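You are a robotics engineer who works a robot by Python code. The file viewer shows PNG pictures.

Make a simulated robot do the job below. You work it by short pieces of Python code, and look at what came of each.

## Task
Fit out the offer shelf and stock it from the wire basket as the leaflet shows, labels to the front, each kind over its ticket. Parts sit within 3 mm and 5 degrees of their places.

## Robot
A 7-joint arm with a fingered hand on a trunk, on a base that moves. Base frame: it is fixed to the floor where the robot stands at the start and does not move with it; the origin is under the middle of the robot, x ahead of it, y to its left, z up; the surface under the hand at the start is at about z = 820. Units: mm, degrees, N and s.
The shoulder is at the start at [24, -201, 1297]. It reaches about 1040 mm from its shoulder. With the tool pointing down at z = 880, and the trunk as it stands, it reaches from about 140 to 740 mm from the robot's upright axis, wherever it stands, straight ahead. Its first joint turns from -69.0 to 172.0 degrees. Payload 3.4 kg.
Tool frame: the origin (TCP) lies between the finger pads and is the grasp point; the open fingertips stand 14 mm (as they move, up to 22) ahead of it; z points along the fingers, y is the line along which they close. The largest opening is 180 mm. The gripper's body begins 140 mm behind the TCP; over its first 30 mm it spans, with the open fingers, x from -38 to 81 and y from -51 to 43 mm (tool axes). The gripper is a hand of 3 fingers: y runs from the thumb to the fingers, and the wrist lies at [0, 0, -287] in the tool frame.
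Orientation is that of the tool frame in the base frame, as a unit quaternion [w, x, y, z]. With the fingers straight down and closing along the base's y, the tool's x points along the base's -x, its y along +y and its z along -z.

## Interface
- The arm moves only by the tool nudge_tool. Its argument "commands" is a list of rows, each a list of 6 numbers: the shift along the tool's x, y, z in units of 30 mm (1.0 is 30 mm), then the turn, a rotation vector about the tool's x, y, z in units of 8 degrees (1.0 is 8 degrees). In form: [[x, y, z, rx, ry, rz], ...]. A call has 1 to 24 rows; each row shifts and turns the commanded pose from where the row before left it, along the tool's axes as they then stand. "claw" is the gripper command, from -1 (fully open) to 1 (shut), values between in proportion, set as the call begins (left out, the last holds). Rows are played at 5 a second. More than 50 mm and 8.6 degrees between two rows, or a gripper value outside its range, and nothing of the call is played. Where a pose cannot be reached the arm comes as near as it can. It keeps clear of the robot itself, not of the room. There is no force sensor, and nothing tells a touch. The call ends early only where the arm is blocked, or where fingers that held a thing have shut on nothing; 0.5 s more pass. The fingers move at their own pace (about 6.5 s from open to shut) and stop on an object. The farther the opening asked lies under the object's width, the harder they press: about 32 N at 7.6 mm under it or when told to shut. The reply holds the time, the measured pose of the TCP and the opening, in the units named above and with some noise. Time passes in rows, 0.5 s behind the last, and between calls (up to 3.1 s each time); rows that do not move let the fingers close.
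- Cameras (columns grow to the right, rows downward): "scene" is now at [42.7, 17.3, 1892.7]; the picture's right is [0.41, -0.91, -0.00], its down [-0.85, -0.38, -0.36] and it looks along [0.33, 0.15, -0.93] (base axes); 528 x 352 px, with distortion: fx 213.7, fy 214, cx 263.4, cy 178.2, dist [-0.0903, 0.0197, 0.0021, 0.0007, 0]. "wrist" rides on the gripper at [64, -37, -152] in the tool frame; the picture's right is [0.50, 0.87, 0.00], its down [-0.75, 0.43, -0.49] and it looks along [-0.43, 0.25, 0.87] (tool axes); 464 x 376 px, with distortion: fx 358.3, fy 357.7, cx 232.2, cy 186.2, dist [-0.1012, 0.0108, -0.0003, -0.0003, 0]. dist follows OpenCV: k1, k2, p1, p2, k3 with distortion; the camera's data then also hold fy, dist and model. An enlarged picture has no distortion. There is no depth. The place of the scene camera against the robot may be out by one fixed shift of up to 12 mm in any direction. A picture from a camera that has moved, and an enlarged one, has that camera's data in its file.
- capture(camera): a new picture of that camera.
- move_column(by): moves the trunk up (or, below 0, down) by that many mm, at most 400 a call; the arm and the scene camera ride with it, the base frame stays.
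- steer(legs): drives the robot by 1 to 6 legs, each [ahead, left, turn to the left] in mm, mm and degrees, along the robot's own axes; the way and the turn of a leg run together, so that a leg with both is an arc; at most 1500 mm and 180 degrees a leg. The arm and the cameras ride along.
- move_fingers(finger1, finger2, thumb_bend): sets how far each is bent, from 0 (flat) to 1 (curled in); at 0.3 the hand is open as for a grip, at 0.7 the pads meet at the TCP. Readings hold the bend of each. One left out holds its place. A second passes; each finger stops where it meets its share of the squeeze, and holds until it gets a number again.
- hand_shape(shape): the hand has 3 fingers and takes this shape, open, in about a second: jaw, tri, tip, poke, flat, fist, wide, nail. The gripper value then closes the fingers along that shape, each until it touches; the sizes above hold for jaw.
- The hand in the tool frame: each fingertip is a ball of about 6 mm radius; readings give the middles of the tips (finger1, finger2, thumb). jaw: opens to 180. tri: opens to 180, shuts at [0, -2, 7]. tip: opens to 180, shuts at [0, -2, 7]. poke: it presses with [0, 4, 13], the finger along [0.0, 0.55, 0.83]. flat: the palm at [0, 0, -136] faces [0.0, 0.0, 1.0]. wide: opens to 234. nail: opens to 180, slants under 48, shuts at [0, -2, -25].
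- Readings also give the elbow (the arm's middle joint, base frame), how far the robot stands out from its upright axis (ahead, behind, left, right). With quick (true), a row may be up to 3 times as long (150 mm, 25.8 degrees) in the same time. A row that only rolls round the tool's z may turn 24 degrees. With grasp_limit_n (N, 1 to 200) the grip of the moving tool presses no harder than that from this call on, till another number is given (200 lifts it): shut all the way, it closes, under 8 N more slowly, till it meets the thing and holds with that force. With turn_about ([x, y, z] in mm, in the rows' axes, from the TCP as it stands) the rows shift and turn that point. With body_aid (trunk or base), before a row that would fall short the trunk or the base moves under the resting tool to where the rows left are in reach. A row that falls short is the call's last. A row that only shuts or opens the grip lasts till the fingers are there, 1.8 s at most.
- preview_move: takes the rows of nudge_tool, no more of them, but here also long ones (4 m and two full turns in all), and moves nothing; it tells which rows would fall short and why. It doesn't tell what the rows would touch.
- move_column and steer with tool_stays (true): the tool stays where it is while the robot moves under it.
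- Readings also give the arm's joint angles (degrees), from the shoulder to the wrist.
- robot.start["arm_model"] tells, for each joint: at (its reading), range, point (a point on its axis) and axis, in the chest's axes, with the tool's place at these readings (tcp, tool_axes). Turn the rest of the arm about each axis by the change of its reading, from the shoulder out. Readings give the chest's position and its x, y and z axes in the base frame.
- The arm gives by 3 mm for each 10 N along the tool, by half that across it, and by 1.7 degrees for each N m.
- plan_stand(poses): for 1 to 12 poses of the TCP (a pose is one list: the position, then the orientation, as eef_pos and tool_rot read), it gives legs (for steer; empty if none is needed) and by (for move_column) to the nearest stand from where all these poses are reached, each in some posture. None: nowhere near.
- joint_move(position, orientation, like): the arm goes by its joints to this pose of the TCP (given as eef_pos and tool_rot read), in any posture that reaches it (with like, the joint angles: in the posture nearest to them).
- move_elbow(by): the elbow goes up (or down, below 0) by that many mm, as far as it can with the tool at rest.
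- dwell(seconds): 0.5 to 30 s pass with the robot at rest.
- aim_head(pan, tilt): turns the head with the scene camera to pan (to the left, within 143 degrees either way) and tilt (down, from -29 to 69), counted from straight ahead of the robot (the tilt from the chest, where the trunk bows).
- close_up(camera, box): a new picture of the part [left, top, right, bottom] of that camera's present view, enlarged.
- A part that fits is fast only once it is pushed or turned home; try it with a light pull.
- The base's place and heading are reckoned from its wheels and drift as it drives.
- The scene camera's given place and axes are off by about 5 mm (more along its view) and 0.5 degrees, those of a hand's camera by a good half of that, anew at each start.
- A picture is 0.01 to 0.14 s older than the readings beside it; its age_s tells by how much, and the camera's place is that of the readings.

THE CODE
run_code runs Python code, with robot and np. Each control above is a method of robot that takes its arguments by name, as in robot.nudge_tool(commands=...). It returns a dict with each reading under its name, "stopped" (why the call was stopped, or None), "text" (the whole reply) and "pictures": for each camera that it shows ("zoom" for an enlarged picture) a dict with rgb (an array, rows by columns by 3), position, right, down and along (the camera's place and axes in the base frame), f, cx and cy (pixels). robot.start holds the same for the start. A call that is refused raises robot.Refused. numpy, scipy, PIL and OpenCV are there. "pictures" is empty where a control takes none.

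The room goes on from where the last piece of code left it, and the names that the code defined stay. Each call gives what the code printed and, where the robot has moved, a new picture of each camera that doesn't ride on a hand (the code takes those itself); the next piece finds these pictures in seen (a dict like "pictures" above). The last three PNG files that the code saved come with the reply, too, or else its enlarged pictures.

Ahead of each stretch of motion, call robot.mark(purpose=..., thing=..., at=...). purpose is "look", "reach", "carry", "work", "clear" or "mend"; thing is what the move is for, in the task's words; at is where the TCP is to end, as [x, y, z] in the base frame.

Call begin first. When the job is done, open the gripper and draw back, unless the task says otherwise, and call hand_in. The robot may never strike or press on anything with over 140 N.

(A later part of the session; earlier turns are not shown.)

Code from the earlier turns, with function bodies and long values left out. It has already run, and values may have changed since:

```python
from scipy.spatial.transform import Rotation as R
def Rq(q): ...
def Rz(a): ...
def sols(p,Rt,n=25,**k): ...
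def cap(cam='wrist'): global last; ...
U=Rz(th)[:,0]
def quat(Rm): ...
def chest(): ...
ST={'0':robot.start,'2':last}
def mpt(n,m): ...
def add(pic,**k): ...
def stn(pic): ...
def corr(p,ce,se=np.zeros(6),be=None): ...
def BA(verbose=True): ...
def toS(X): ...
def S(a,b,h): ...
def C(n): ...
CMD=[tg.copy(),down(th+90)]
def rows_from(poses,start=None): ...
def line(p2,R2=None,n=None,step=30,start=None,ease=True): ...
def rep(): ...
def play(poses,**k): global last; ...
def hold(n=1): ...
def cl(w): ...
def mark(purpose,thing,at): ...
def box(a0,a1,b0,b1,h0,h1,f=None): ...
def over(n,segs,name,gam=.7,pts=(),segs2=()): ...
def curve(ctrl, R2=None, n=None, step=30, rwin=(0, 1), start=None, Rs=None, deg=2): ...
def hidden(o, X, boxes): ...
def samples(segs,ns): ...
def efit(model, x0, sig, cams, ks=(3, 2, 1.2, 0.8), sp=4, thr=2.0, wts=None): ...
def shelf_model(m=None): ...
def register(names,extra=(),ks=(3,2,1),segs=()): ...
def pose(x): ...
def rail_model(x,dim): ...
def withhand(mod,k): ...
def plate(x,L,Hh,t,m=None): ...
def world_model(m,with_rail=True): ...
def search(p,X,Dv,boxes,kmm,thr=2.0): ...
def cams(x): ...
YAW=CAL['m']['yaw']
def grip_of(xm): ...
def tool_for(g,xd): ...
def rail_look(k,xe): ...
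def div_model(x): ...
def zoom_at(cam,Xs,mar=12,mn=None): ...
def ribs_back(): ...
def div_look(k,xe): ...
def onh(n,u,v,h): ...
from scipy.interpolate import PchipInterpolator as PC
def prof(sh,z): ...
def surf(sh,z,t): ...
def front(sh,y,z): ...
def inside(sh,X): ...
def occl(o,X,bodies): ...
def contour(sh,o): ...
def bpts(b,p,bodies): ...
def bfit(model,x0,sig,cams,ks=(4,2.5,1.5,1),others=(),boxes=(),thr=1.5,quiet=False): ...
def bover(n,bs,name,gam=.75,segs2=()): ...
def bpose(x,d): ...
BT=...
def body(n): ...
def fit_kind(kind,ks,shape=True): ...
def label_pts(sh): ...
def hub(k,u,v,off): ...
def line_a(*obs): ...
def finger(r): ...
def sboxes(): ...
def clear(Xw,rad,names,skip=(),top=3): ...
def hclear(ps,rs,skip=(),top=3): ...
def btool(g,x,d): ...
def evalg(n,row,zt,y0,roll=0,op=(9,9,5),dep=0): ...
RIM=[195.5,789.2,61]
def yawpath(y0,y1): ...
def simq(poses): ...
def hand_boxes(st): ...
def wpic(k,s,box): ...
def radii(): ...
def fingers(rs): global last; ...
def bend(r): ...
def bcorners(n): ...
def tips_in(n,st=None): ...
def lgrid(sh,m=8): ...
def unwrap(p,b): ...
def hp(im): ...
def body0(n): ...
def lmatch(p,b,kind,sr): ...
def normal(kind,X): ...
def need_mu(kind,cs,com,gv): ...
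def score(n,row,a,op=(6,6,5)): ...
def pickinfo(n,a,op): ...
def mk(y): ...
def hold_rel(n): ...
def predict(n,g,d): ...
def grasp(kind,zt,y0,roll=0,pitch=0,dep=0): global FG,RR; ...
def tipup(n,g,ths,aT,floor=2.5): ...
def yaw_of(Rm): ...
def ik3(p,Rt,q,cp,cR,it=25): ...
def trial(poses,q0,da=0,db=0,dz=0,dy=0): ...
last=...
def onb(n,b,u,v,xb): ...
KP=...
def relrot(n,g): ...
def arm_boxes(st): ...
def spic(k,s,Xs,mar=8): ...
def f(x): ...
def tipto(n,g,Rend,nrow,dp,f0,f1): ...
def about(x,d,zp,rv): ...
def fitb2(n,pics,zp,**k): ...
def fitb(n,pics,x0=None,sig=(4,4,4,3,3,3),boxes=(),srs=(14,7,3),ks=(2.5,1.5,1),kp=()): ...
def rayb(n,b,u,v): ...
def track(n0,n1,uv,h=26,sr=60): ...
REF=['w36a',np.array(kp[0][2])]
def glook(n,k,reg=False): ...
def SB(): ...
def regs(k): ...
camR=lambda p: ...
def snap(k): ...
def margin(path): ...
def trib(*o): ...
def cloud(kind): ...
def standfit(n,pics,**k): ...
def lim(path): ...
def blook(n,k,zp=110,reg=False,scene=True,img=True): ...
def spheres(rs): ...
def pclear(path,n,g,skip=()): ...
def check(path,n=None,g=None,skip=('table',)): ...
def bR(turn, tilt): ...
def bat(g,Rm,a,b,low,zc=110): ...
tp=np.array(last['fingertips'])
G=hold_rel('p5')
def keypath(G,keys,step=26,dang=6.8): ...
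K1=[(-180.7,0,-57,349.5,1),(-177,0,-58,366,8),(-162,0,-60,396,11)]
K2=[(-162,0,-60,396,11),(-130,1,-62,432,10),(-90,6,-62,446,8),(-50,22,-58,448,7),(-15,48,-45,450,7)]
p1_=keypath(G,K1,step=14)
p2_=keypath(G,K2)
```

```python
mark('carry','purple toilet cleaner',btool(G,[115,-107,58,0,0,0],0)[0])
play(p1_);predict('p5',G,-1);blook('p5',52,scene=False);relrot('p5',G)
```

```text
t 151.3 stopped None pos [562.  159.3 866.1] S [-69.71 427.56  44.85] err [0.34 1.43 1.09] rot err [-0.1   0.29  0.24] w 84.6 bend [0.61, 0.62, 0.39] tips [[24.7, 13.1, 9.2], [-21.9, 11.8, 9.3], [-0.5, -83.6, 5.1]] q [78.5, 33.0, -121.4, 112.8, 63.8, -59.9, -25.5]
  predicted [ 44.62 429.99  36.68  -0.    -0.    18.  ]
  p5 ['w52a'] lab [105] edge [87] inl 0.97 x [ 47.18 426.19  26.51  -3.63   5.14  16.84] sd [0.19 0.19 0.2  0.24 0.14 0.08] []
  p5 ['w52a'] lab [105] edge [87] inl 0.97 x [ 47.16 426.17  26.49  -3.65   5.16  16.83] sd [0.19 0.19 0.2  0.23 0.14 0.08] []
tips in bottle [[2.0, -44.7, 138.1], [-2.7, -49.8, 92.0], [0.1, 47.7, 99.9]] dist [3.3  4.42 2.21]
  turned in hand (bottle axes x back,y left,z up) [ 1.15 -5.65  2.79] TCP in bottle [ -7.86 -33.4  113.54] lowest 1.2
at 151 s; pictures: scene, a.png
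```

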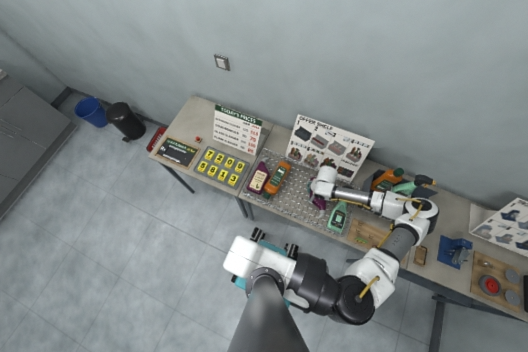

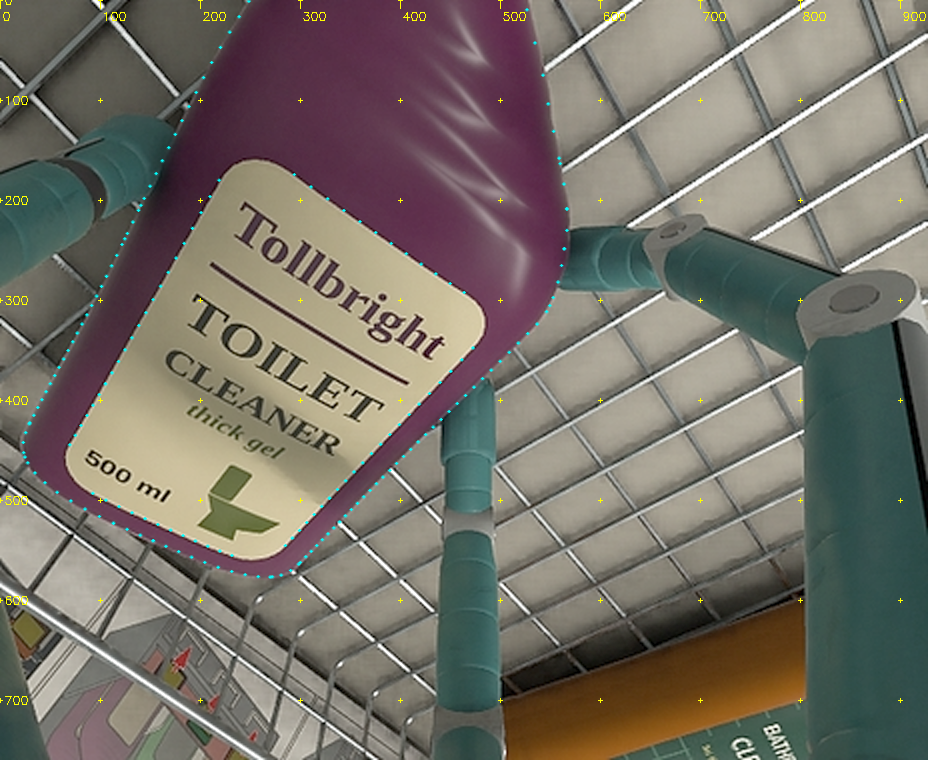

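```python
G=hold_rel('p5');sh,Rm,p=body('p5');c=toS(p+Rm[:,2]*110);print(c)
def keypath(G,keys,step=26,dang=6.8,blend=True):
    K=np.array(keys,float);f=PC(np.arange(len(K)),K);ts=np.linspace(0,len(K)-1,200)
    m0=lambda k:bat(G,bR(k[0],k[1]),*k[2:5]);s0=m0(K[0]);dp=(CMD[0]-s0[0])*blend;w=R.from_matrix(s0[1].T@CMD[1]).as_rotvec()*blend
    def mkp(t):
        a=m0(f(t));e=max(0,1-t);return a[0]+dp*e,a[1]@R.from_rotvec(w*e).as_matrix()
    ps=[mkp(t) for t in ts];c=np.r_[0,np.cumsum([max(np.linalg.norm(a[0]-b[0])/step,np.degrees(R.from_matrix(a[1].T@b[1]).magnitude())/dang) for a,b in zip(ps,ps[1:])])]
    n=int(np.ceil(c[-1]));u=np.arange(1,n+1)/n;u=.6*u+.4*(3*u*u-2*u**3)
    return [mkp(np.interp(x*c[-1],c,ts)) for x in u]
K2=[(-163,6,c[0],c[1],1.5),(-130,6,-62,432,1.5),(-85,8,-62,446,1.5),(-40,20,-56,446,1.5),(0,48,-30,440,2.5)]
p2_=keypath(G,K2,dang=7.1)
print(check(p2_,'p5',G));print(simq(p2_)[::3]);print(robot.preview_move(commands=rows_from(p2_[1::2]+p2_[-1:]))['text'])
```

```text
[-57.69 394.69  37.25]
rows 25 lim (np.float64(8.4), np.float64(8.3)) preview True joints (np.float64(0.0), array([86., 48.,  2., 18., 96., 35., 29.])) ((21.3, 'g6'), (23.8, 'table', 'th2'))
True
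[[  78.   33. -121.  113.   63.  -59.  -30.    0.  492. -151. 1339.]
 [  78.   32. -121.  113.   65.  -59.  -46.    0.  494. -144. 1337.]
 [  78.   31. -121.  113.   67.  -60.  -67.    0.  497. -138. 1340.]
 [  79.   30. -122.  113.   68.  -62.  -90.    0.  502. -130. 1345.]
 [  81.   28. -124.  114.   67.  -65. -112.    0.  507. -121. 1353.]
 [  83.   26. -127.  117.   60.  -70. -127.    0.  514. -107. 1363.]
 [  84.   25. -133.  122.   46.  -74. -136.    0.  516. -103. 1369.]
 [  84.   26. -140.  125.   25.  -78. -140.    0.  511. -115. 1364.]
 [  82.   30. -145.  125.    5.  -80. -143.    0.  499. -139. 1350.]]
every row is in reach
fingertips at the last pose, as now bent (base frame): [[626.0, 135.0, 938.0], [593.0, 126.0, 908.0], [591.0, 224.0, 912.0]]
at 151 s; pictures: scene
```

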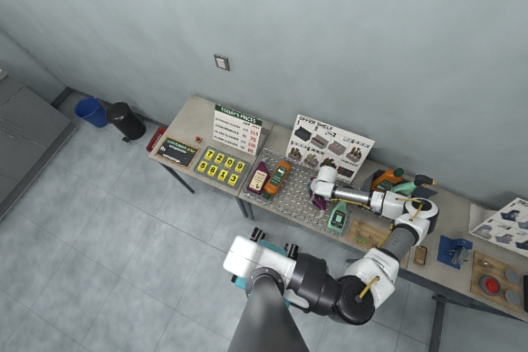

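```python
K2[-1]=(-6,45,-33,440,2.5)
p2_=keypath(G,K2,dang=7.1)
if check(p2_,'p5',G) and len(p2_)<=24:
    play(p2_);predict('p5',G,0);blook('p5',53,scene=True);relrot('p5',G)
```

```text
rows 24 lim (np.float64(8.3), np.float64(8.4)) preview True joints (np.float64(0.0), array([86., 48.,  4., 18., 96., 33., 32.])) ((21.3, 'g6'), (23.8, 'table', 'th2'))
t 156.6 stopped None pos [593.2 142.8 924.1] S [-40.25 408.13 102.85] err [-0.82  0.95  0.56] rot err [-0.33  0.03  0.37] w 84.7 bend [0.61, 0.62, 0.39] tips [[22.4, 13.0, 9.0], [-21.3, 10.9, 8.4], [-0.1, -83.8, 4.5]] q [75.2, 31.3, -134.9, 125.3, 11.6, -85.4, -148.2]
  predicted [-110.36  448.13   16.45    2.36   44.96   -5.69]
  p5 ['w53a', 's53a'] lab [105, 15] edge [95, 88] inl 0.93 x [-109.    450.33   14.85    2.86   44.77   -5.64] sd [0.15 0.16 0.19 0.14 0.13 0.2 ] []
  p5 ['w53a', 's53a'] lab [105, 15] edge [95, 88] inl 0.94 x [-108.99  450.34   14.85    2.87   44.77   -5.63] sd [0.15 0.16 0.19 0.14 0.13 0.2 ] []
tips in bottle [[0.2, -44.0, 137.1], [-5.2, -48.3, 93.9], [-1.7, 48.5, 100.5]] dist [2.14 2.98 2.98]
  turned in hand (bottle axes x back,y left,z up) [ 0.45 -0.16  0.25] TCP in bottle [ -9.61 -34.81 114.18] lowest 0.9
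at 157 s; pictures: scene, a.png, b.png
```

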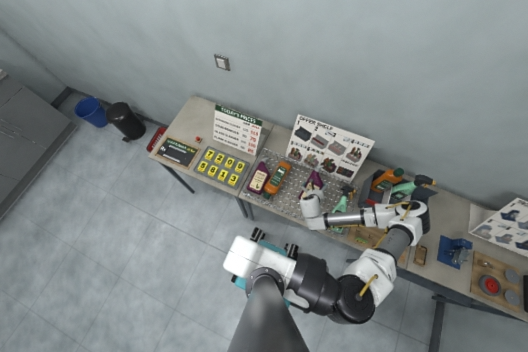

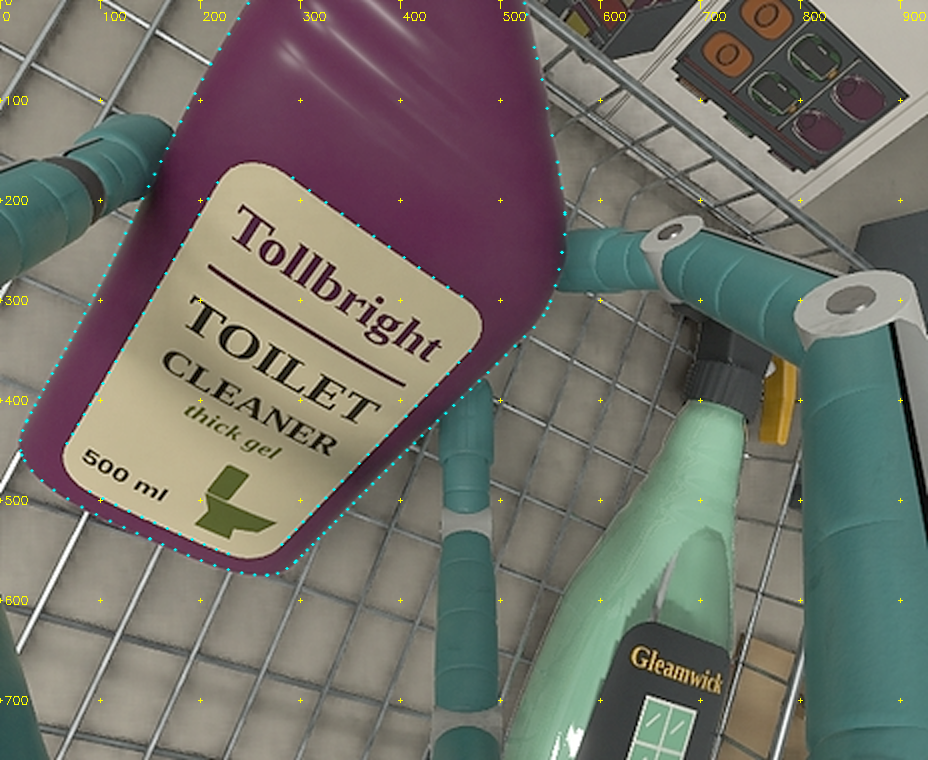

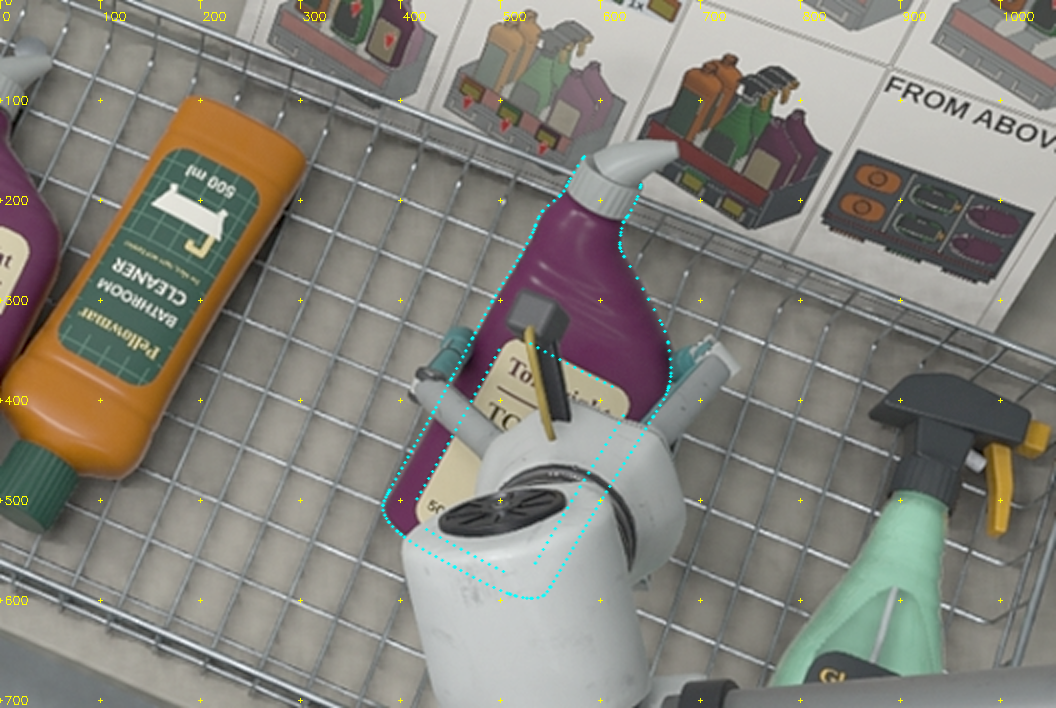

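```python
G=hold_rel('p5');sh,Rm,p=body('p5');c=toS(p+Rm[:,2]*110);print(c)
K3=[(-6,45,c[0],c[1],.9),(0,68,-15,432,1.2),(2,84,-10,420,3),(2,90,-10,410,24)]
p3_=keypath(G,K3,step=12,dang=6.8)
print(simq(p3_))
if check(p3_,'p5',G):
    play(p3_);predict('p5',G,0);blook('p5',54,scene=True);relrot('p5',G)
```

```text
[-31.94 441.38  92.85]
[[  74.   32. -137.  124.    5.  -87. -147.    0.  484. -150. 1310.]
 [  72.   32. -139.  123.   -4.  -90. -145.    0.  479. -151. 1299.]
 [  69.   32. -141.  120.  -13.  -92. -144.    0.  473. -152. 1284.]
 [  66.   32. -142.  115.  -22.  -96. -142.    0.  464. -152. 1266.]
 [  62.   31. -143.  109.  -30.  -99. -140.    0.  453. -151. 1246.]
 [  58.   31. -142.  103.  -37. -102. -138.    0.  441. -150. 1226.]
 [  56.   32. -141.  101.  -41. -103. -138.    0.  433. -156. 1220.]
 [  55.   33. -139.  102.  -43. -103. -139.    0.  427. -165. 1219.]]
rows 8 lim (np.float64(11.0), np.float64(7.8)) preview True joints (np.float64(0.0), array([ 96.,  54.,   4.,  20., 121.,  12.,  25.])) ((65.0, 'rimB'), (40.5, 'rimF', 'body'))
t 158.6 stopped None pos [618.4 111.8 959.3] S [-18.16 374.84 138.05] err [ 0.23 -0.01 -0.13] rot err [-0.08  0.12  0.12] w 84.2 bend [0.62, 0.62, 0.39] tips [[21.5, 13.0, 8.1], [-21.3, 10.9, 8.4], [-0.1, -83.8, 4.5]] q [48.5, 37.3, -128.4, 101.4, -48.9, -97.2, -145.7]
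  predicted [-10. 410.  24.   0.  -0.   2.]
  p5 ['w54a', 's54a'] lab [105, 103] edge [86, 217] inl 0.66 x [ -8.42 411.67  24.13   1.06  -1.2    2.47] sd [0.16 0.13 0.15 0.06 0.06 0.19] []
  p5 ['w54a', 's54a'] lab [105, 103] edge [87, 217] inl 0.66 x [ -8.41 411.67  24.13   1.05  -1.21   2.47] sd [0.16 0.13 0.15 0.06 0.06 0.19] []
tips in bottle [[1.3, -44.4, 136.9], [-4.1, -49.1, 94.7], [0.2, 47.8, 100.2]] dist [2.37 3.76 2.34]
  turned in hand (bottle axes x back,y left,z up) [ 1.03 -1.22  0.47] TCP in bottle [ -9.11 -34.28 114.91] lowest 23.2
at 159 s; pictures: scene, a.png, b.png
```

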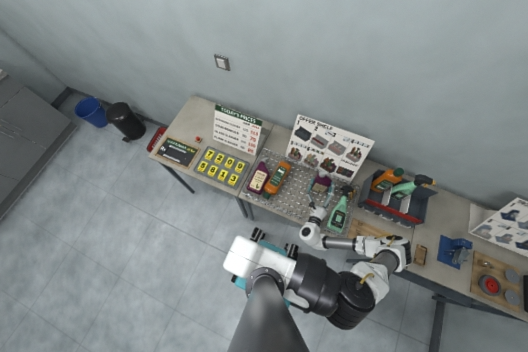

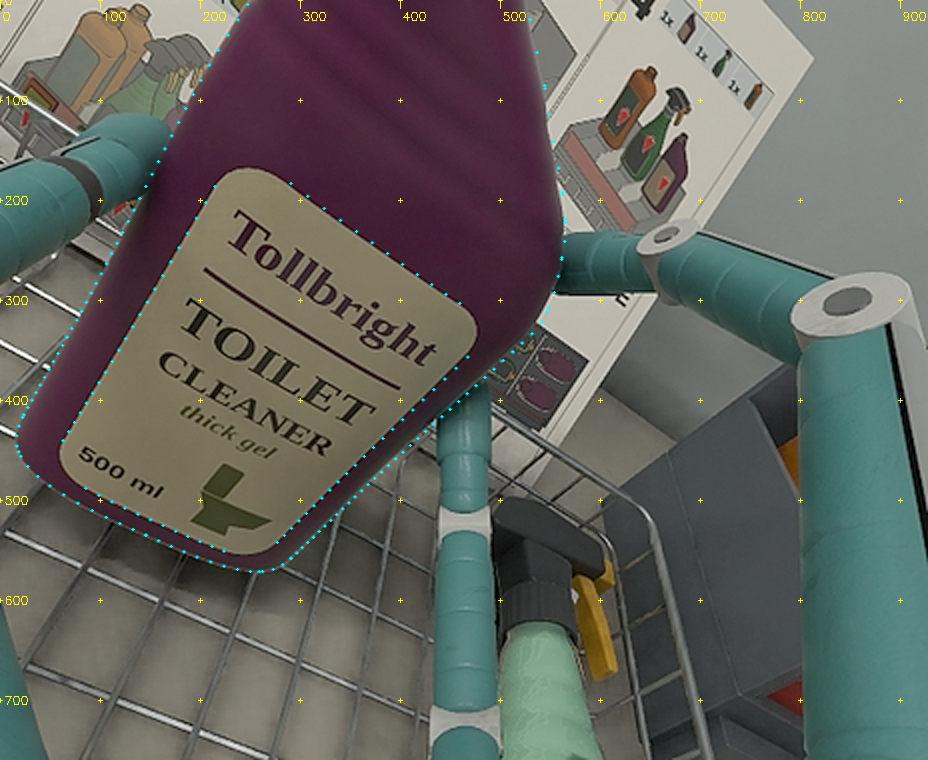

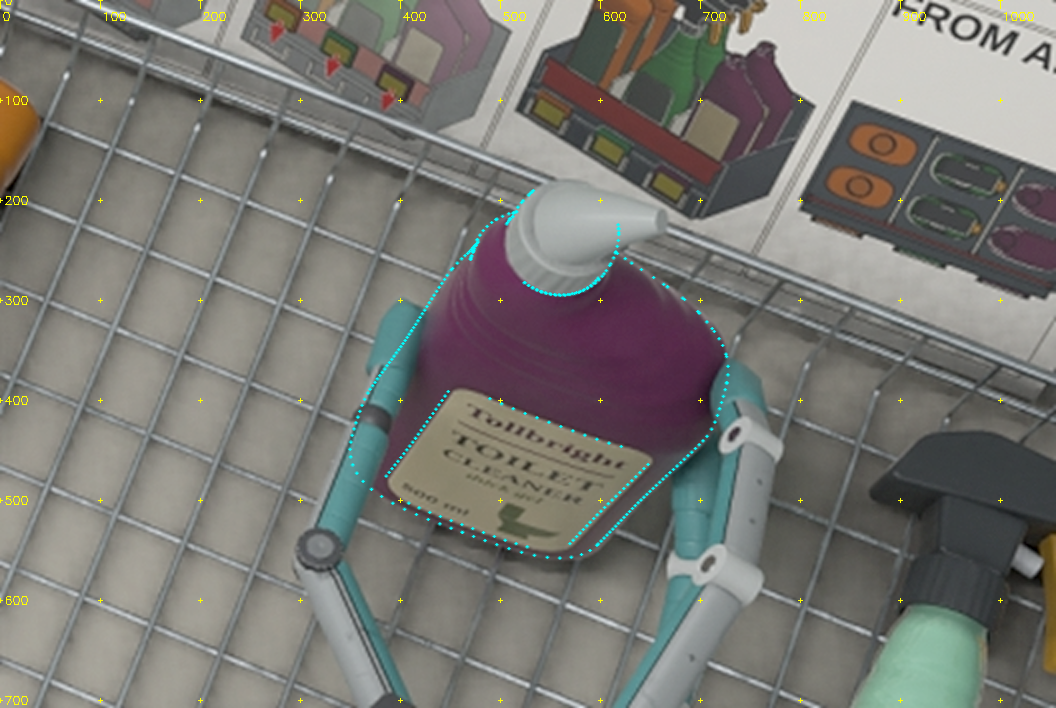

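```python
BT['p5'][1]=fitb('p5',['w54a']);G=hold_rel('p5')
T_=lambda a,b,h:btool(G,[a,b,h,0,0,0],0)
path=curve([T_(-8,395,120)[0],T_(0,250,148)[0],T_(5,20,150)[0],T_(25,-100,148)[0],T_(60,-106.5,139)[0]],T_(0,0,0)[1],step=30,rwin=(0,.5))
print(simq(path)[::3])
if check(path,'p5',G) and len(path)<=24:
    play(path);predict('p5',G,0);blook('p5',55,reg=True);relrot('p5',G)
```

```text
p5 ['w54a'] lab [105] edge [92] inl 0.98 x [ -7.61 411.49  23.32   0.76  -1.11   2.45] sd [0.18 0.17 0.19 0.08 0.13 0.22] []
[[  49.   40. -127.  104.  -50.  -96. -147.    0.  391. -200. 1206.]
 [  52.   48. -124.  115.  -51.  -94. -153.    0.  377. -246. 1241.]
 [  55.   63. -123.  121.  -55.  -84. -151.    0.  328. -313. 1299.]
 [  56.   78. -120.  117.  -61.  -70. -141.    0.  260. -358. 1354.]
 [  56.   88. -116.  107.  -71.  -57. -125.    0.  209. -376. 1392.]
 [  56.   92. -111.   94.  -83.  -49. -106.    0.  191. -379. 1407.]
 [  55.   90. -107.   80.  -94.  -45.  -89.    0.  204. -377. 1401.]]
rows 21 lim (np.float64(35.8), np.float64(0.4)) preview True joints (np.float64(0.0), array([114.,  55.,  20.,  23.,  67.,  19.,  18.])) ((13.1, 'divR'), (47.6, 'g3', 'th2'))
t 164.1 stopped None pos [ 736.7 -394.1 1074.9] S [  50.72 -140.12  253.65] err [ 0.7   1.09 -0.88] rot err [0.15 0.2  0.24] w 83.9 bend [0.62, 0.62, 0.39] tips [[21.4, 11.8, 7.9], [-22.3, 9.9, 8.7], [-0.1, -83.8, 4.5]] q [60.2, 86.7, -110.2, 75.1, -95.6, -43.0, -85.9]
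  predicted [  60.  -106.5  139.     0.    -0.     0. ]
  n [491] med px 0.02 x [-0.23  0.37  0.59 -0.01 -0.01 -0.02] sd [0.89 0.8  0.82 0.04 0.04 0.04]
  p5 ['w55a', 's55a'] lab [105, 10] edge [77, 204] inl 0.87 x [  60.59 -105.67  137.44    0.38    0.14    0.32] sd [0.19 0.14 0.13 0.08 0.09 0.2 ] []
  p5 ['w55a', 's55a'] lab [105, 11] edge [77, 204] inl 0.87 x [  60.59 -105.67  137.44    0.39    0.14    0.32] sd [0.19 0.14 0.13 0.08 0.09 0.2 ] []
tips in bottle [[-0.4, -42.6, 138.3], [-5.3, -47.5, 95.1], [-0.9, 48.5, 102.1]] dist [1.57 2.3  3.  ]
  turned in hand (bottle axes x back,y left,z up) [0.39 0.14 0.32] TCP in bottle [-11.16 -34.61 117.31] lowest 137.2
at 164 s; pictures: scene, a.png, b.png
```

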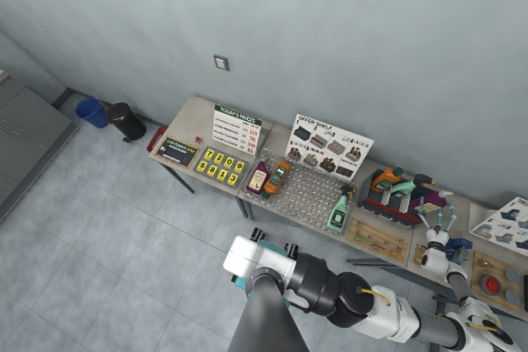

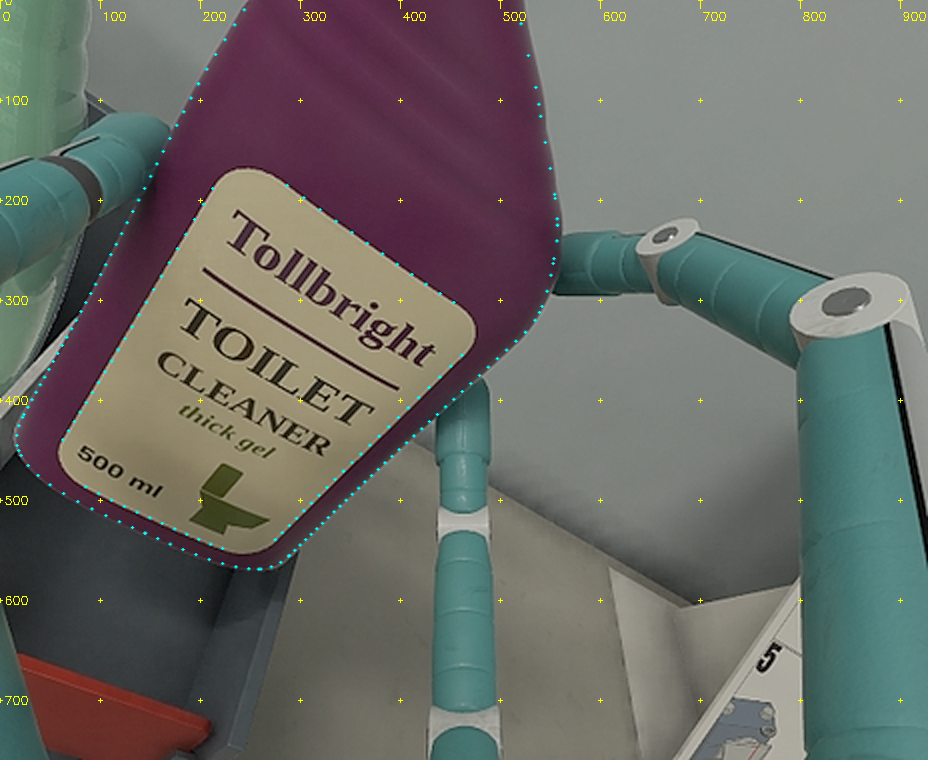

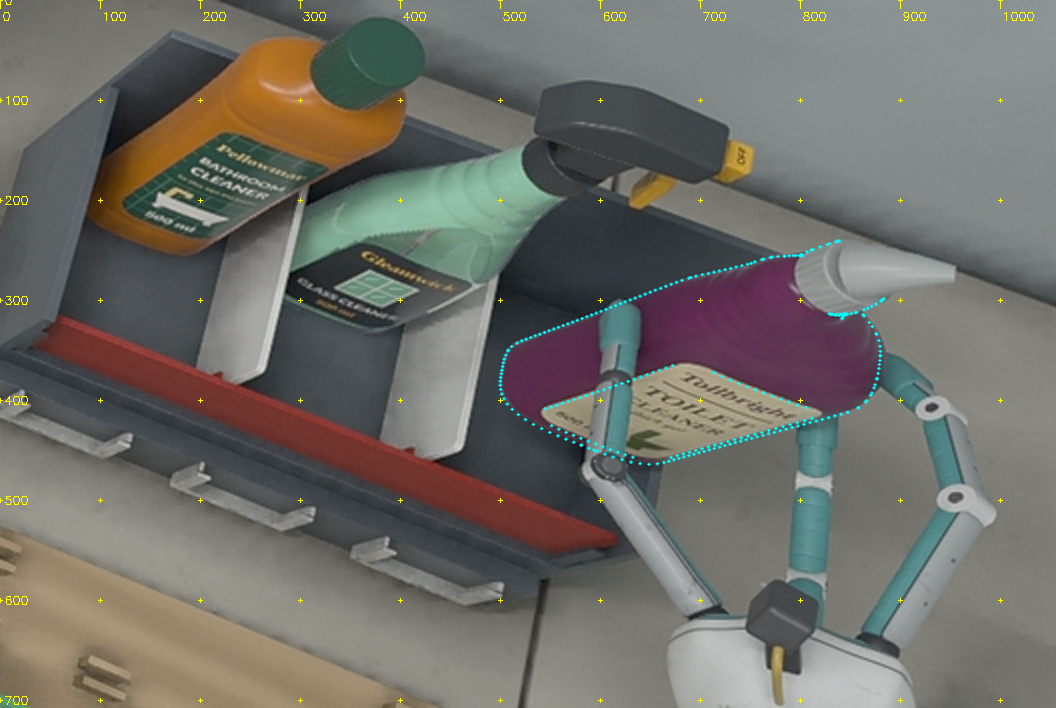

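```python
G=hold_rel('p5')
path=curve([T_(68,-106,78)[0],T_(114.5,-106,64.5)[0]],T_(0,0,0)[1],step=19,rwin=(0,.4))
if check(path,'p5',G):
    play(path);predict('p5',G,0);blook('p5',56,reg=True);relrot('p5',G)
```

```text
rows 6 lim (np.float64(19.6), np.float64(0.3)) preview True joints (np.float64(0.0), array([112.,  62.,  37.,  53.,  69.,  67.,  87.])) ((5.3, 'wallR'), (11.6, 'g3', 'th2'))
t 165.9 stopped None pos [ 789.4 -389.2 1004.1] S [ 103.65 -140.34  182.85] err [0.28 0.31 1.04] rot err [ 0.32  0.32 -0.08] w 83.9 bend [0.62, 0.62, 0.39] tips [[21.4, 11.8, 7.9], [-22.3, 9.9, 8.7], [-0.1, -83.8, 4.5]] q [54.2, 72.2, -110.5, 57.4, -92.1, -47.1, -82.0]
  predicted [ 114.5 -106.    64.5    0.    -0.     0. ]
  n [474] med px 0.01 x [ 0.01  0.05  0.23 -0.01  0.01  0.01] sd [0.85 0.75 0.72 0.04 0.04 0.04]
  p5 ['w56a', 's56a'] lab [105, 0] edge [84, 173] inl 0.87 x [ 113.68 -105.74   66.73    0.04   -0.11   -0.27] sd [0.17 0.14 0.12 0.07 0.09 0.17] []
  p5 ['w56a', 's56a'] lab [105, 0] edge [84, 173] inl 0.87 x [ 113.68 -105.74   66.73    0.04   -0.11   -0.27] sd [0.17 0.14 0.12 0.07 0.09 0.17] []
tips in bottle [[0.4, -43.6, 138.0], [-4.7, -48.4, 94.8], [-0.2, 47.6, 102.0]] dist [2.5  3.12 2.03]
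  turned in hand (bottle axes x back,y left,z up) [ 0.04 -0.11 -0.27] TCP in bottle [ -9.95 -34.84 115.12] lowest 66.7
at 166 s; pictures: scene, a.png, b.png
```

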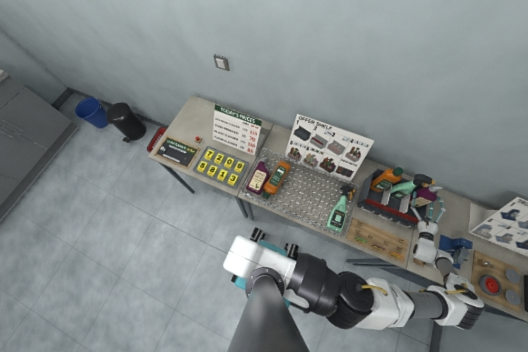

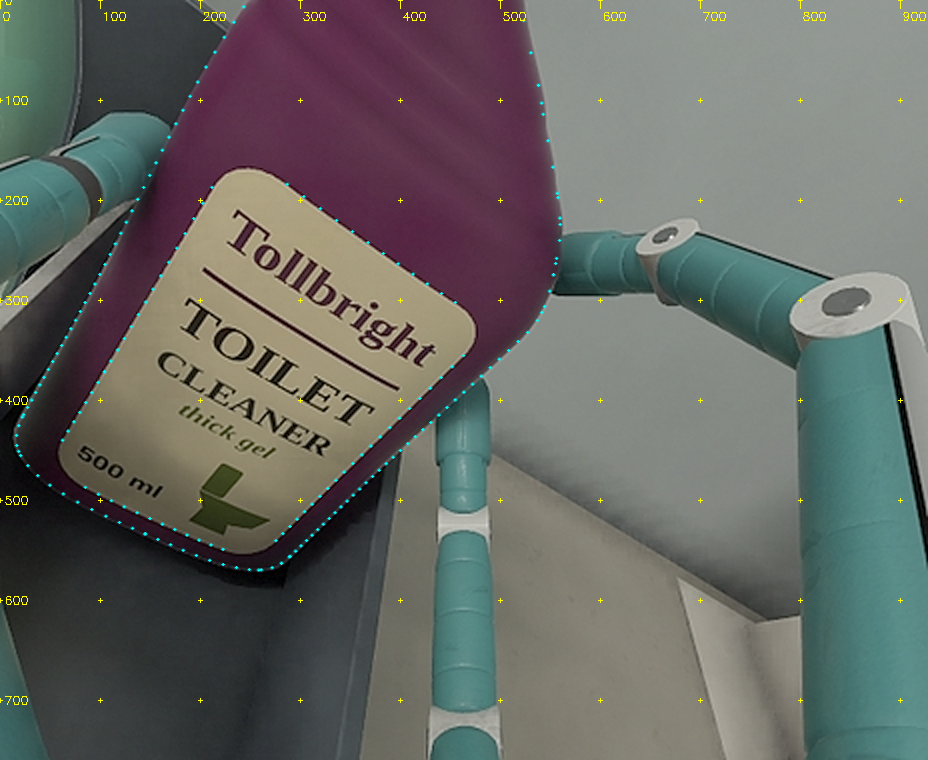

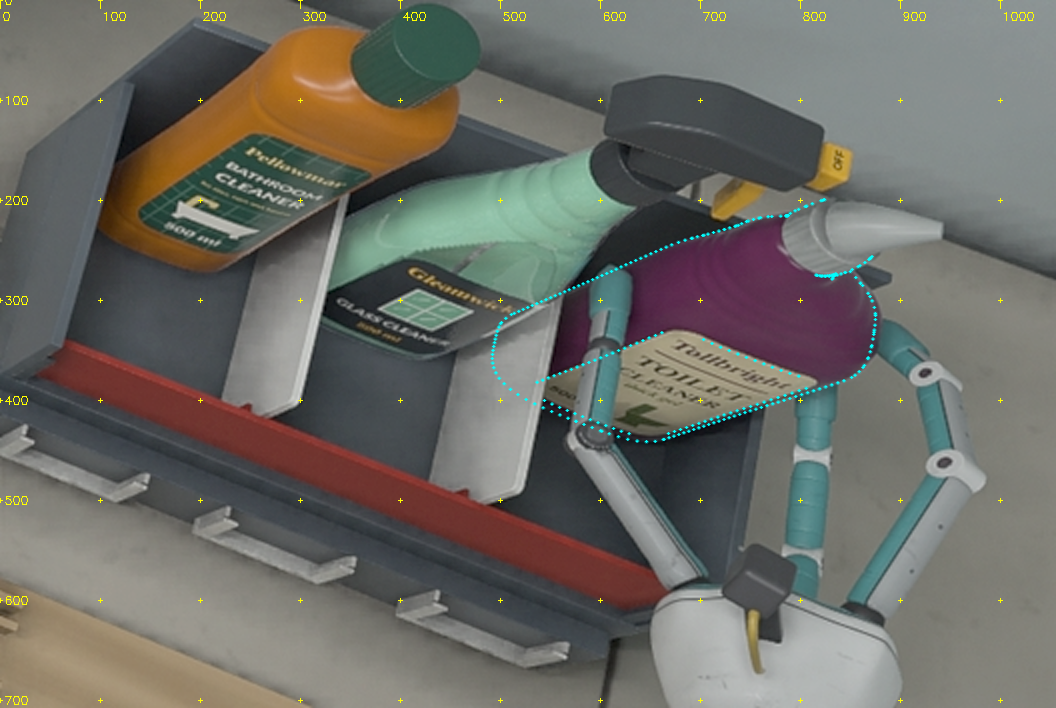

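```python
G=hold_rel('p5')
play(line(*T_(115,-105.9,57.0),n=2));predict('p5',G,0);BT['p5'][1][2]=58.1
print(hclear(CMD,np.array([37,34,90.]),top=4))
mark('clear','purple toilet cleaner',CMD[0]-90*U+[0,0,25])
fingers([38,34,88.5])
snap(57);a=wpic(57,'a',[0,0,463,375]);b=spic(57,'a',np.r_[bcorners('p5'),[S(0,0,58),S(0,100,58)]],10);regs(57)
BT['p5'][1]=standfit('p5',[a,b]);tips_in('p5');bover(a,[body('p5')],'a.png');bover(b,[body('p5'),body('g3')],'b.png')
print(hclear(CMD,None,top=4))
```

```text
t 167.0 stopped None pos [ 792.  -388.6  994.1] S [ 106.29 -139.99  172.85] err [1.16 0.87 0.73] rot err [ 0.23  0.23 -0.01] w 84.2 bend [0.62, 0.62, 0.39] tips [[22.1, 12.7, 8.2], [-22.3, 9.9, 8.7], [-0.1, -83.8, 4.5]] q [53.3, 70.5, -110.6, 54.8, -92.6, -48.0, -80.6]
  predicted [ 115.  -105.9   57.    -0.     0.    -0. ]
[(-0.2, 'p5', 'th2'), (4.6, 'g3', 'th2'), (8.5, 'wallR', 'f20'), (17.1, 'divR', 'th2')]
t 168.0 stopped None pos [ 791.6 -388.7  994. ] S [ 105.88 -140.05  172.75] err [0.76 0.77 0.63] rot err [ 0.01 -0.15  0.28] w 99.0 bend [0.56, 0.56, 0.32] tips [[33.2, 19.0, 7.8], [-31.5, 18.3, 6.4], [-0.1, -90.2, 7.9]] q [53.0, 70.2, -110.6, 54.2, -92.7, -48.4, -80.5]
   radii [38.25 36.43 90.2 ] asked [38, 34, 88.5]
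  n [470] med px 0.03 x [ 0.02 -0.06  0.19 -0.01  0.    0.01] sd [0.85 0.75 0.71 0.04 0.04 0.04]
  p5 ['w57a', 's57a'] lab [105, 3] edge [94, 169] inl 0.86 x [ 115.29 -105.43   57.97   -0.01   -0.01   -0.03] sd [0.11 0.08 0.09 0.03 0.03 0.16] []
  p5 ['w57a', 's57a'] lab [105, 3] edge [94, 169] inl 0.86 x [ 115.29 -105.43   57.97   -0.01   -0.01   -0.03] sd [0.11 0.08 0.09 0.03 0.03 0.16] []
tips in bottle [[1.6, -48.6, 149.4], [-8.1, -58.1, 86.1], [3.3, 53.6, 98.6]] dist [12.64 13.08  8.11]
[(-0.5, 'p5', 'th2'), (4.5, 'g3', 'th2'), (8.3, 'wallR', 'f20'), (17.0, 'divR', 'th2')]
at 168 s; pictures: scene, a.png, b.png
```

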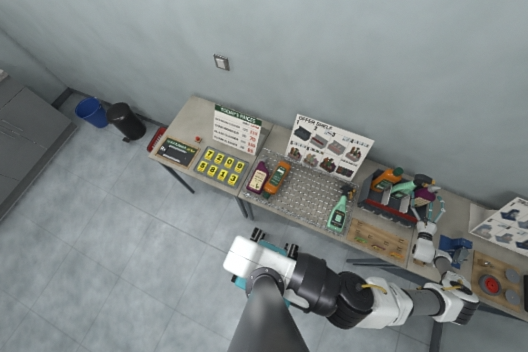

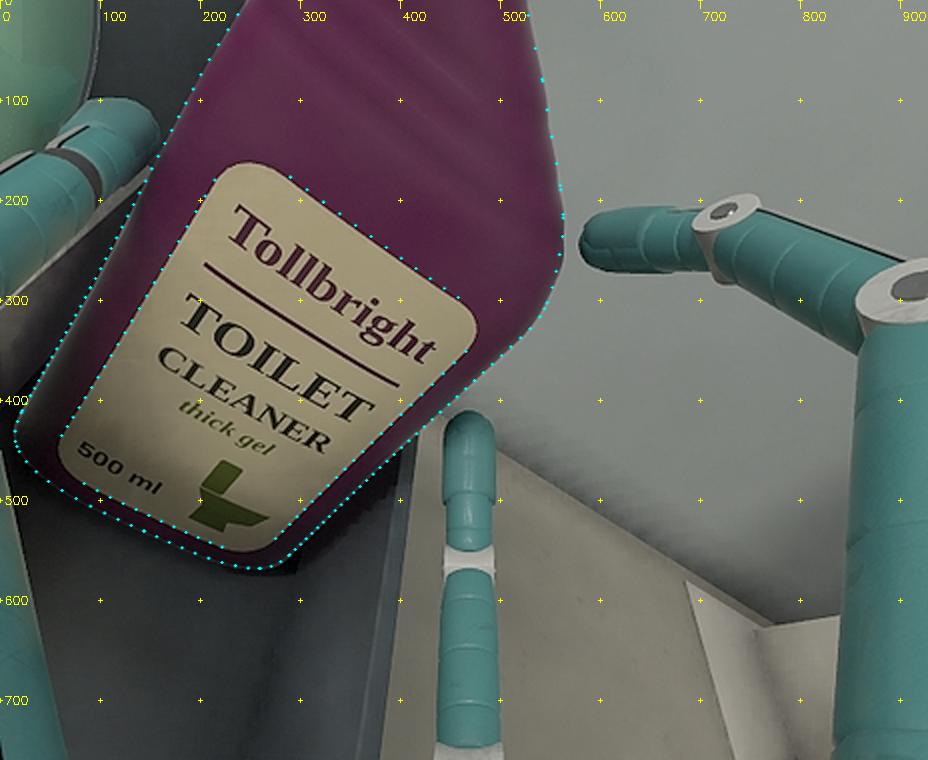

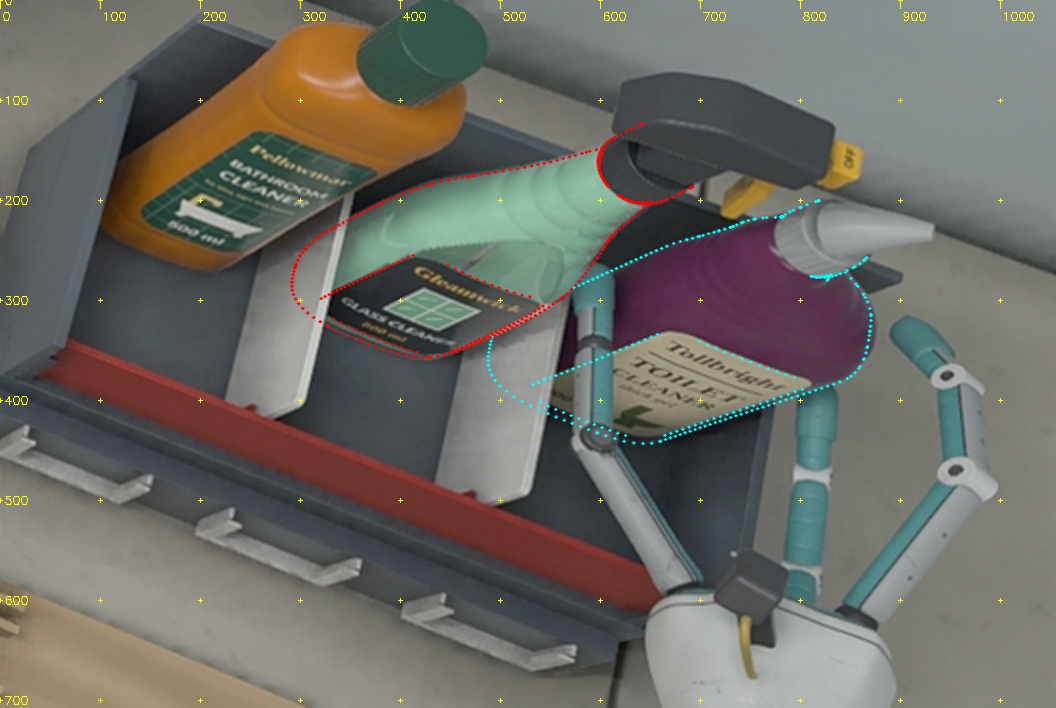

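```python
a=spic(57,'b',bcorners('g6'),16);x=fitb('g6',[a],sig=(4,4,.3,.5,.5,3));bover(a,[body('g6')],'a.png',segs2=[(S(-200,RIM[0],RIM[2]),S(70,RIM[0],RIM[2]))])
print(RIM,KP,REF[0])
g,rs,cs=grasp('g',185,-10,3,0,-7);print(rs,cs)
def spin(g,an):return Rz(an)@g[0],Rz(an)@g[1]
for an in(0,-6,-10,-14,-18):
    g2=spin(g,an);ps=btool(g2,BT['g6'][1],1)
    print(an,toS(ps[0]).round(1),(ps[1][:,2]@Rz(YAW)).round(2),hclear(ps,rs+[11,7,5],top=3), hclear((ps[0]-ps[1][:,2]*15,ps[1]),rs+[11,7,5],top=2))
    g3_=(g2[0]+[0,0,12],g2[1]);print('    place',hclear(btool(g3_,[47.8,0,58.1,0,0,0],0),np.array([46,22.5,52]),skip=['g6'],top=2))
for k in range(32,42):print(k,toS(ST[str(k)]['eef_pos']).round(1),np.degrees(R.from_matrix(Rz(YAW).T@Rq(ST[str(k)]['tool_rot'])@g[1].T).as_rotvec()).round(1))
```

```text
g6 ['s57b'] lab [84] edge [258] inl 0.88 x [-200.46  251.53   27.25    0.07   -0.21   -0.11] sd [0.16 0.23 0.3  0.35 0.32 0.12] []
[195.5, 789.2, 61] [[-11.   -12.94 241.56]
 [-11.    16.47 241.65]
 [-12.   -34.37 264.29]
 [ -7.   -46.63 263.35]
 [ -5.   -22.95 245.03]
 [-19.    -2.14 148.95]] w36a
[30.  24.5 31.5] [[ -0.27  21.76 158.  ]
 [ -0.23  16.39 206.  ]
 [ -0.24 -17.09 182.  ]]
0 [-15.4 261.3  34.3] [ 0. -0. -1.] [(-3.1, 'rimR', 'th1'), (1.0, 'g6', 'f12'), (17.5, 'table', 'f12')] [(2.7, 'rimR', 'th2'), (4.5, 'g6', 'f12')]
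    place [(47.8, 'g3', 'f22'), (54.8, 'p5', 'th2')]
-6 [-15.4 262.   33.2] [-0.   -0.1  -0.99] [(1.0, 'g6', 'f12'), (1.4, 'rimR', 'th1'), (14.1, 'table', 'f12')] [(4.2, 'g6', 'f12'), (8.9, 'rimR', 'th2')]
    place [(45.6, 'g3', 'f12'), (54.6, 'o4', 'f12')]
-10 [-15.4 262.3  32.5] [-0.   -0.17 -0.98] [(1.0, 'g6', 'f12'), (4.7, 'rimR', 'th1'), (11.9, 'table', 'f12')] [(4.2, 'g6', 'f12'), (13.1, 'rimR', 'th2')]
    place [(43.3, 'g3', 'f12'), (53.0, 'o4', 'f12')]
-14 [-15.4 262.7  31.7] [-0.   -0.24 -0.97] [(1.0, 'g6', 'f12'), (8.4, 'rimR', 'th2'), (9.7, 'table', 'f12')] [(4.1, 'g6', 'f12'), (17.3, 'rimR', 'th2')]
    place [(40.9, 'g3', 'f12'), (51.6, 'o4', 'f12')]
-18 [-15.4 263.   30.9] [-0.   -0.31 -0.95] [(1.0, 'g6', 'f12'), (7.5, 'table', 'f12'), (11.8, 'rimR', 'th2')] [(4.1, 'g6', 'f12'), (20.9, 'rimR', 'th2')]
    place [(38.6, 'g3', 'f12'), (50.4, 'o4', 'f12')]
32 [-16.2 560.3  79.3] [-1.1 90.2  0.9]
33 [-14.  559.7  34.6] [-1.  90.1  1. ]
34 [-14.4 559.9  34.7] [-0.9 90.   0.7]
35 [ -2.9 561.  154.4] [-1.2 45.1  0.7]
36 [  1.6 547.5 200. ] [-7.1  1.2  3. ]
37 [  1.3 551.9 219.8] [-7.2  1.   3.3]
38 [114.4  14.3 339.7] [-4.1 -2.9 -3. ]
39 [118.8  13.3 262.1] [-3.3 -3.4 -2.4]
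40 [116.2  13.3 256.5] [-3.3 -3.4 -1.7]
41 [117.2  13.5 254.1] [-3.3 -3.4 -1.7]
at 168 s; pictures: a.png
```

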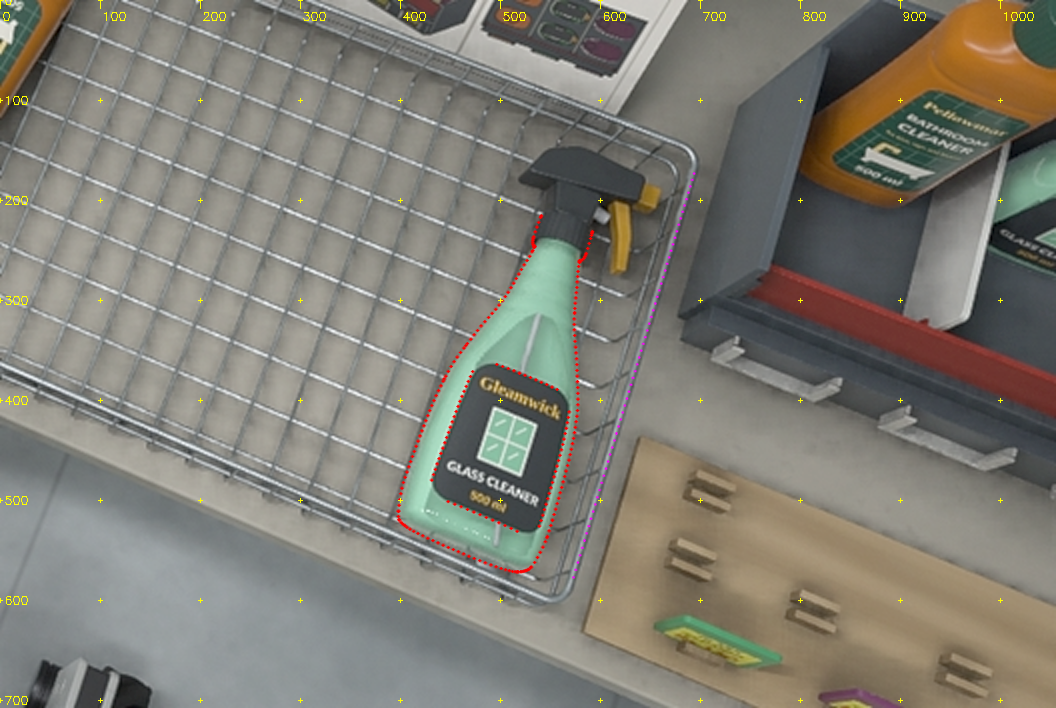

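```python
BT['g6'][1]=np.array([-200.4,251.3,27.3,0,0,-.1])
g2=spin(g,-10);pk=btool(g2,BT['g6'][1],1);pre=(pk[0]-pk[1][:,2]*52,pk[1])
def swingroll(R0,R1,sgn,w1=(0,1),w2=(0,1)):
    # swing the tool's z the short way and roll about it in the sense sgn
    ax=np.cross(R0[:,2],R1[:,2]);an=np.arctan2(np.linalg.norm(ax),R0[:,2]@R1[:,2]);ax=ax/max(np.linalg.norm(ax),1e-9)
    Rr_=(R.from_rotvec(ax*an).as_matrix()@R0).T@R1;ro=np.degrees(np.arctan2(Rr_[1,0],Rr_[0,0]))
    if sgn and ro*sgn<0:ro+=360*sgn
    print('swing',np.degrees(an).round(),'roll',round(ro));u=lambda t,w:np.clip((t-w[0])/(w[1]-w[0]),0,1)
    return lambda t:R.from_rotvec(ax*an*u(t,w1)).as_matrix()@R0@Rz(ro*u(t,w2))
p0=toS(CMD[0])
A=[(S(*(p0+d)),CMD[1].copy()) for d in([-3,2,1],[-16,2.5,4],[-38,2.5,10],[-64,3,20])]
B=curve([S(-5,-130,225),S(-10,60,245),S(-10,240,200),pre[0]-pk[1][:,2]*55,pre[0]],Rs=swingroll(CMD[1],pre[1],1),step=32,rwin=(0.02,.95),start=A[-1])
path=A+B
print(check(path))
for ps,q in zip(path,simq(path)):print(toS(ps[0]).round(0),hclear(ps,None,top=1),q[:8])
```

```text
swing 82.0 roll 179
rows 36 lim (np.float64(27.9), np.float64(8.0)) preview True joints (np.float64(0.0), array([113.,  51.,  37.,  10.,  71.,  20.,  66.])) (1.7, 'p5', 'th2')
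True
[ 102. -139.  173.] [(1.7, 'p5', 'th2')] [  52.   70. -110.   53.  -93.  -48.  -80.    0.]
[  89. -138.  176.] [(4.4, 'p5', 'th2')] [  51.   72. -109.   56.  -93.  -49.  -81.    0.]
[  67. -138.  182.] [(16.1, 'wallR', 'f21')] [  50.   75. -108.   60.  -92.  -50.  -83.    0.]
[  41. -138.  192.] [(26.0, 'wallR', 'f21')] [  49.   79. -108.   65.  -92.  -51.  -85.    0.]
[  28. -133.  202.] [(34.8, 'wallR', 'f21')] [  49.   82. -107.   70.  -92.  -50.  -86.    0.]
[  16. -124.  211.] [(45.6, 'wallR', 'f22')] [  49.   85. -106.   75.  -91.  -48.  -85.    0.]
[   8. -112.  218.] [(57.7, 'wallR', 'f22')] [  49.   88. -105.   81.  -90.  -45.  -85.    0.]
[  2. -97. 223.] [(71.9, 'g3', 'th2')] [  49.   90. -104.   86.  -87.  -42.  -84.    0.]
[ -3. -82. 227.] [(67.8, 'divR', 'f22')] [  49.   92. -103.   91.  -83.  -39.  -84.    0.]
[ -5. -66. 231.] [(62.8, 'divR', 'f22')] [  49.   94. -102.   95.  -78.  -36.  -85.    0.]
[ -7. -50. 233.] [(62.2, 'divR', 'f22')] [  49.   95. -102.   99.  -72.  -34.  -87.    0.]
[ -8. -34. 235.] [(66.0, 'divR', 'f22')] [  49.   96. -101.  104.  -64.  -32.  -89.    0.]
[ -8. -18. 237.] [(68.0, 'o4', 'th2')] [  48.   96. -100.  108.  -54.  -32.  -93.    0.]
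[ -8.  -2. 237.] [(62.8, 'o4', 'th2')] [ 48.  96. -99. 112. -44. -32. -97.   0.]
[ -9.  14. 238.] [(56.9, 'o4', 'th2')] [  47.   96.  -97.  117.  -32.  -34. -101.    0.]
[ -9.  30. 238.] [(49.1, 'o4', 'th2')] [  47.   95.  -95.  121.  -22.  -37. -105.    0.]
[ -9.  46. 238.] [(42.0, 'o4', 'th2')] [  47.   94.  -93.  125.  -12.  -41. -106.    0.]
[ -9.  62. 237.] [(36.0, 'o4', 'th2')] [  47.   92.  -91.  128.   -3.  -45. -106.    0.]
[-10.  78. 235.] [(31.0, 'o4', 'th2')] [  48.   90.  -90.  130.    5.  -50. -105.    0.]
[-10.  94. 233.] [(27.4, 'o4', 'th2')] [  50.   87.  -88.  132.   13.  -55. -102.    0.]
[-10. 110. 231.] [(25.3, 'o4', 'th2')] [ 51.  85. -86. 133.  19. -60. -98.   0.]
[-10. 125. 228.] [(24.9, 'o4', 'th2')] [ 52.  81. -85. 134.  24. -66. -93.   0.]
[-10. 141. 225.] [(26.0, 'o4', 'th2')] [ 53.  78. -83. 134.  30. -70. -87.   0.]
[-10. 157. 221.] [(26.7, 'o4', 'th2')] [ 54.  75. -82. 133.  34. -75. -81.   0.]
[-10. 172. 216.] [(29.8, 'o4', 'th2')] [ 55.  71. -81. 132.  38. -79. -75.   0.]
[-10. 188. 212.] [(35.8, 'o4', 'th2')] [ 55.  68. -80. 131.  42. -83. -68.   0.]
[-10. 203. 206.] [(44.1, 'o4', 'th2')] [ 56.  64. -79. 129.  45. -86. -62.   0.]
[-11. 218. 200.] [(53.0, 'o4', 'th2')] [ 56.  61. -78. 127.  48. -89. -55.   0.]
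[-11. 233. 192.] [(63.4, 'o4', 'th2')] [ 56.  58. -77. 125.  51. -92. -49.   0.]
[-12. 247. 183.] [(71.8, 'wallL', 'th2')] [ 56.  55. -77. 123.  53. -93. -43.   0.]
[-13. 259. 171.] [(58.3, 'wallL', 'th2')] [ 56.  52. -77. 120.  54. -95. -37.   0.]
[-14. 267. 156.] [(43.5, 'wallL', 'th2')] [ 56.  50. -77. 118.  55. -95. -33.   0.]
[-14. 272. 139.] [(30.1, 'wallL', 'th2')] [ 55.  48. -78. 115.  56. -95. -29.   0.]
[-15. 274. 120.] [(22.2, 'wallL', 'th2')] [ 54.  47. -78. 112.  57. -94. -26.   0.]
[-15. 273. 100.] [(21.9, 'wallL', 'th2')] [ 53.  46. -79. 109.  56. -92. -24.   0.]
[-15. 271.  84.] [(20.3, 'wallL', 'th2')] [ 52.  45. -80. 107.  55. -90. -25.   0.]
at 168 s; pictures: scene
```

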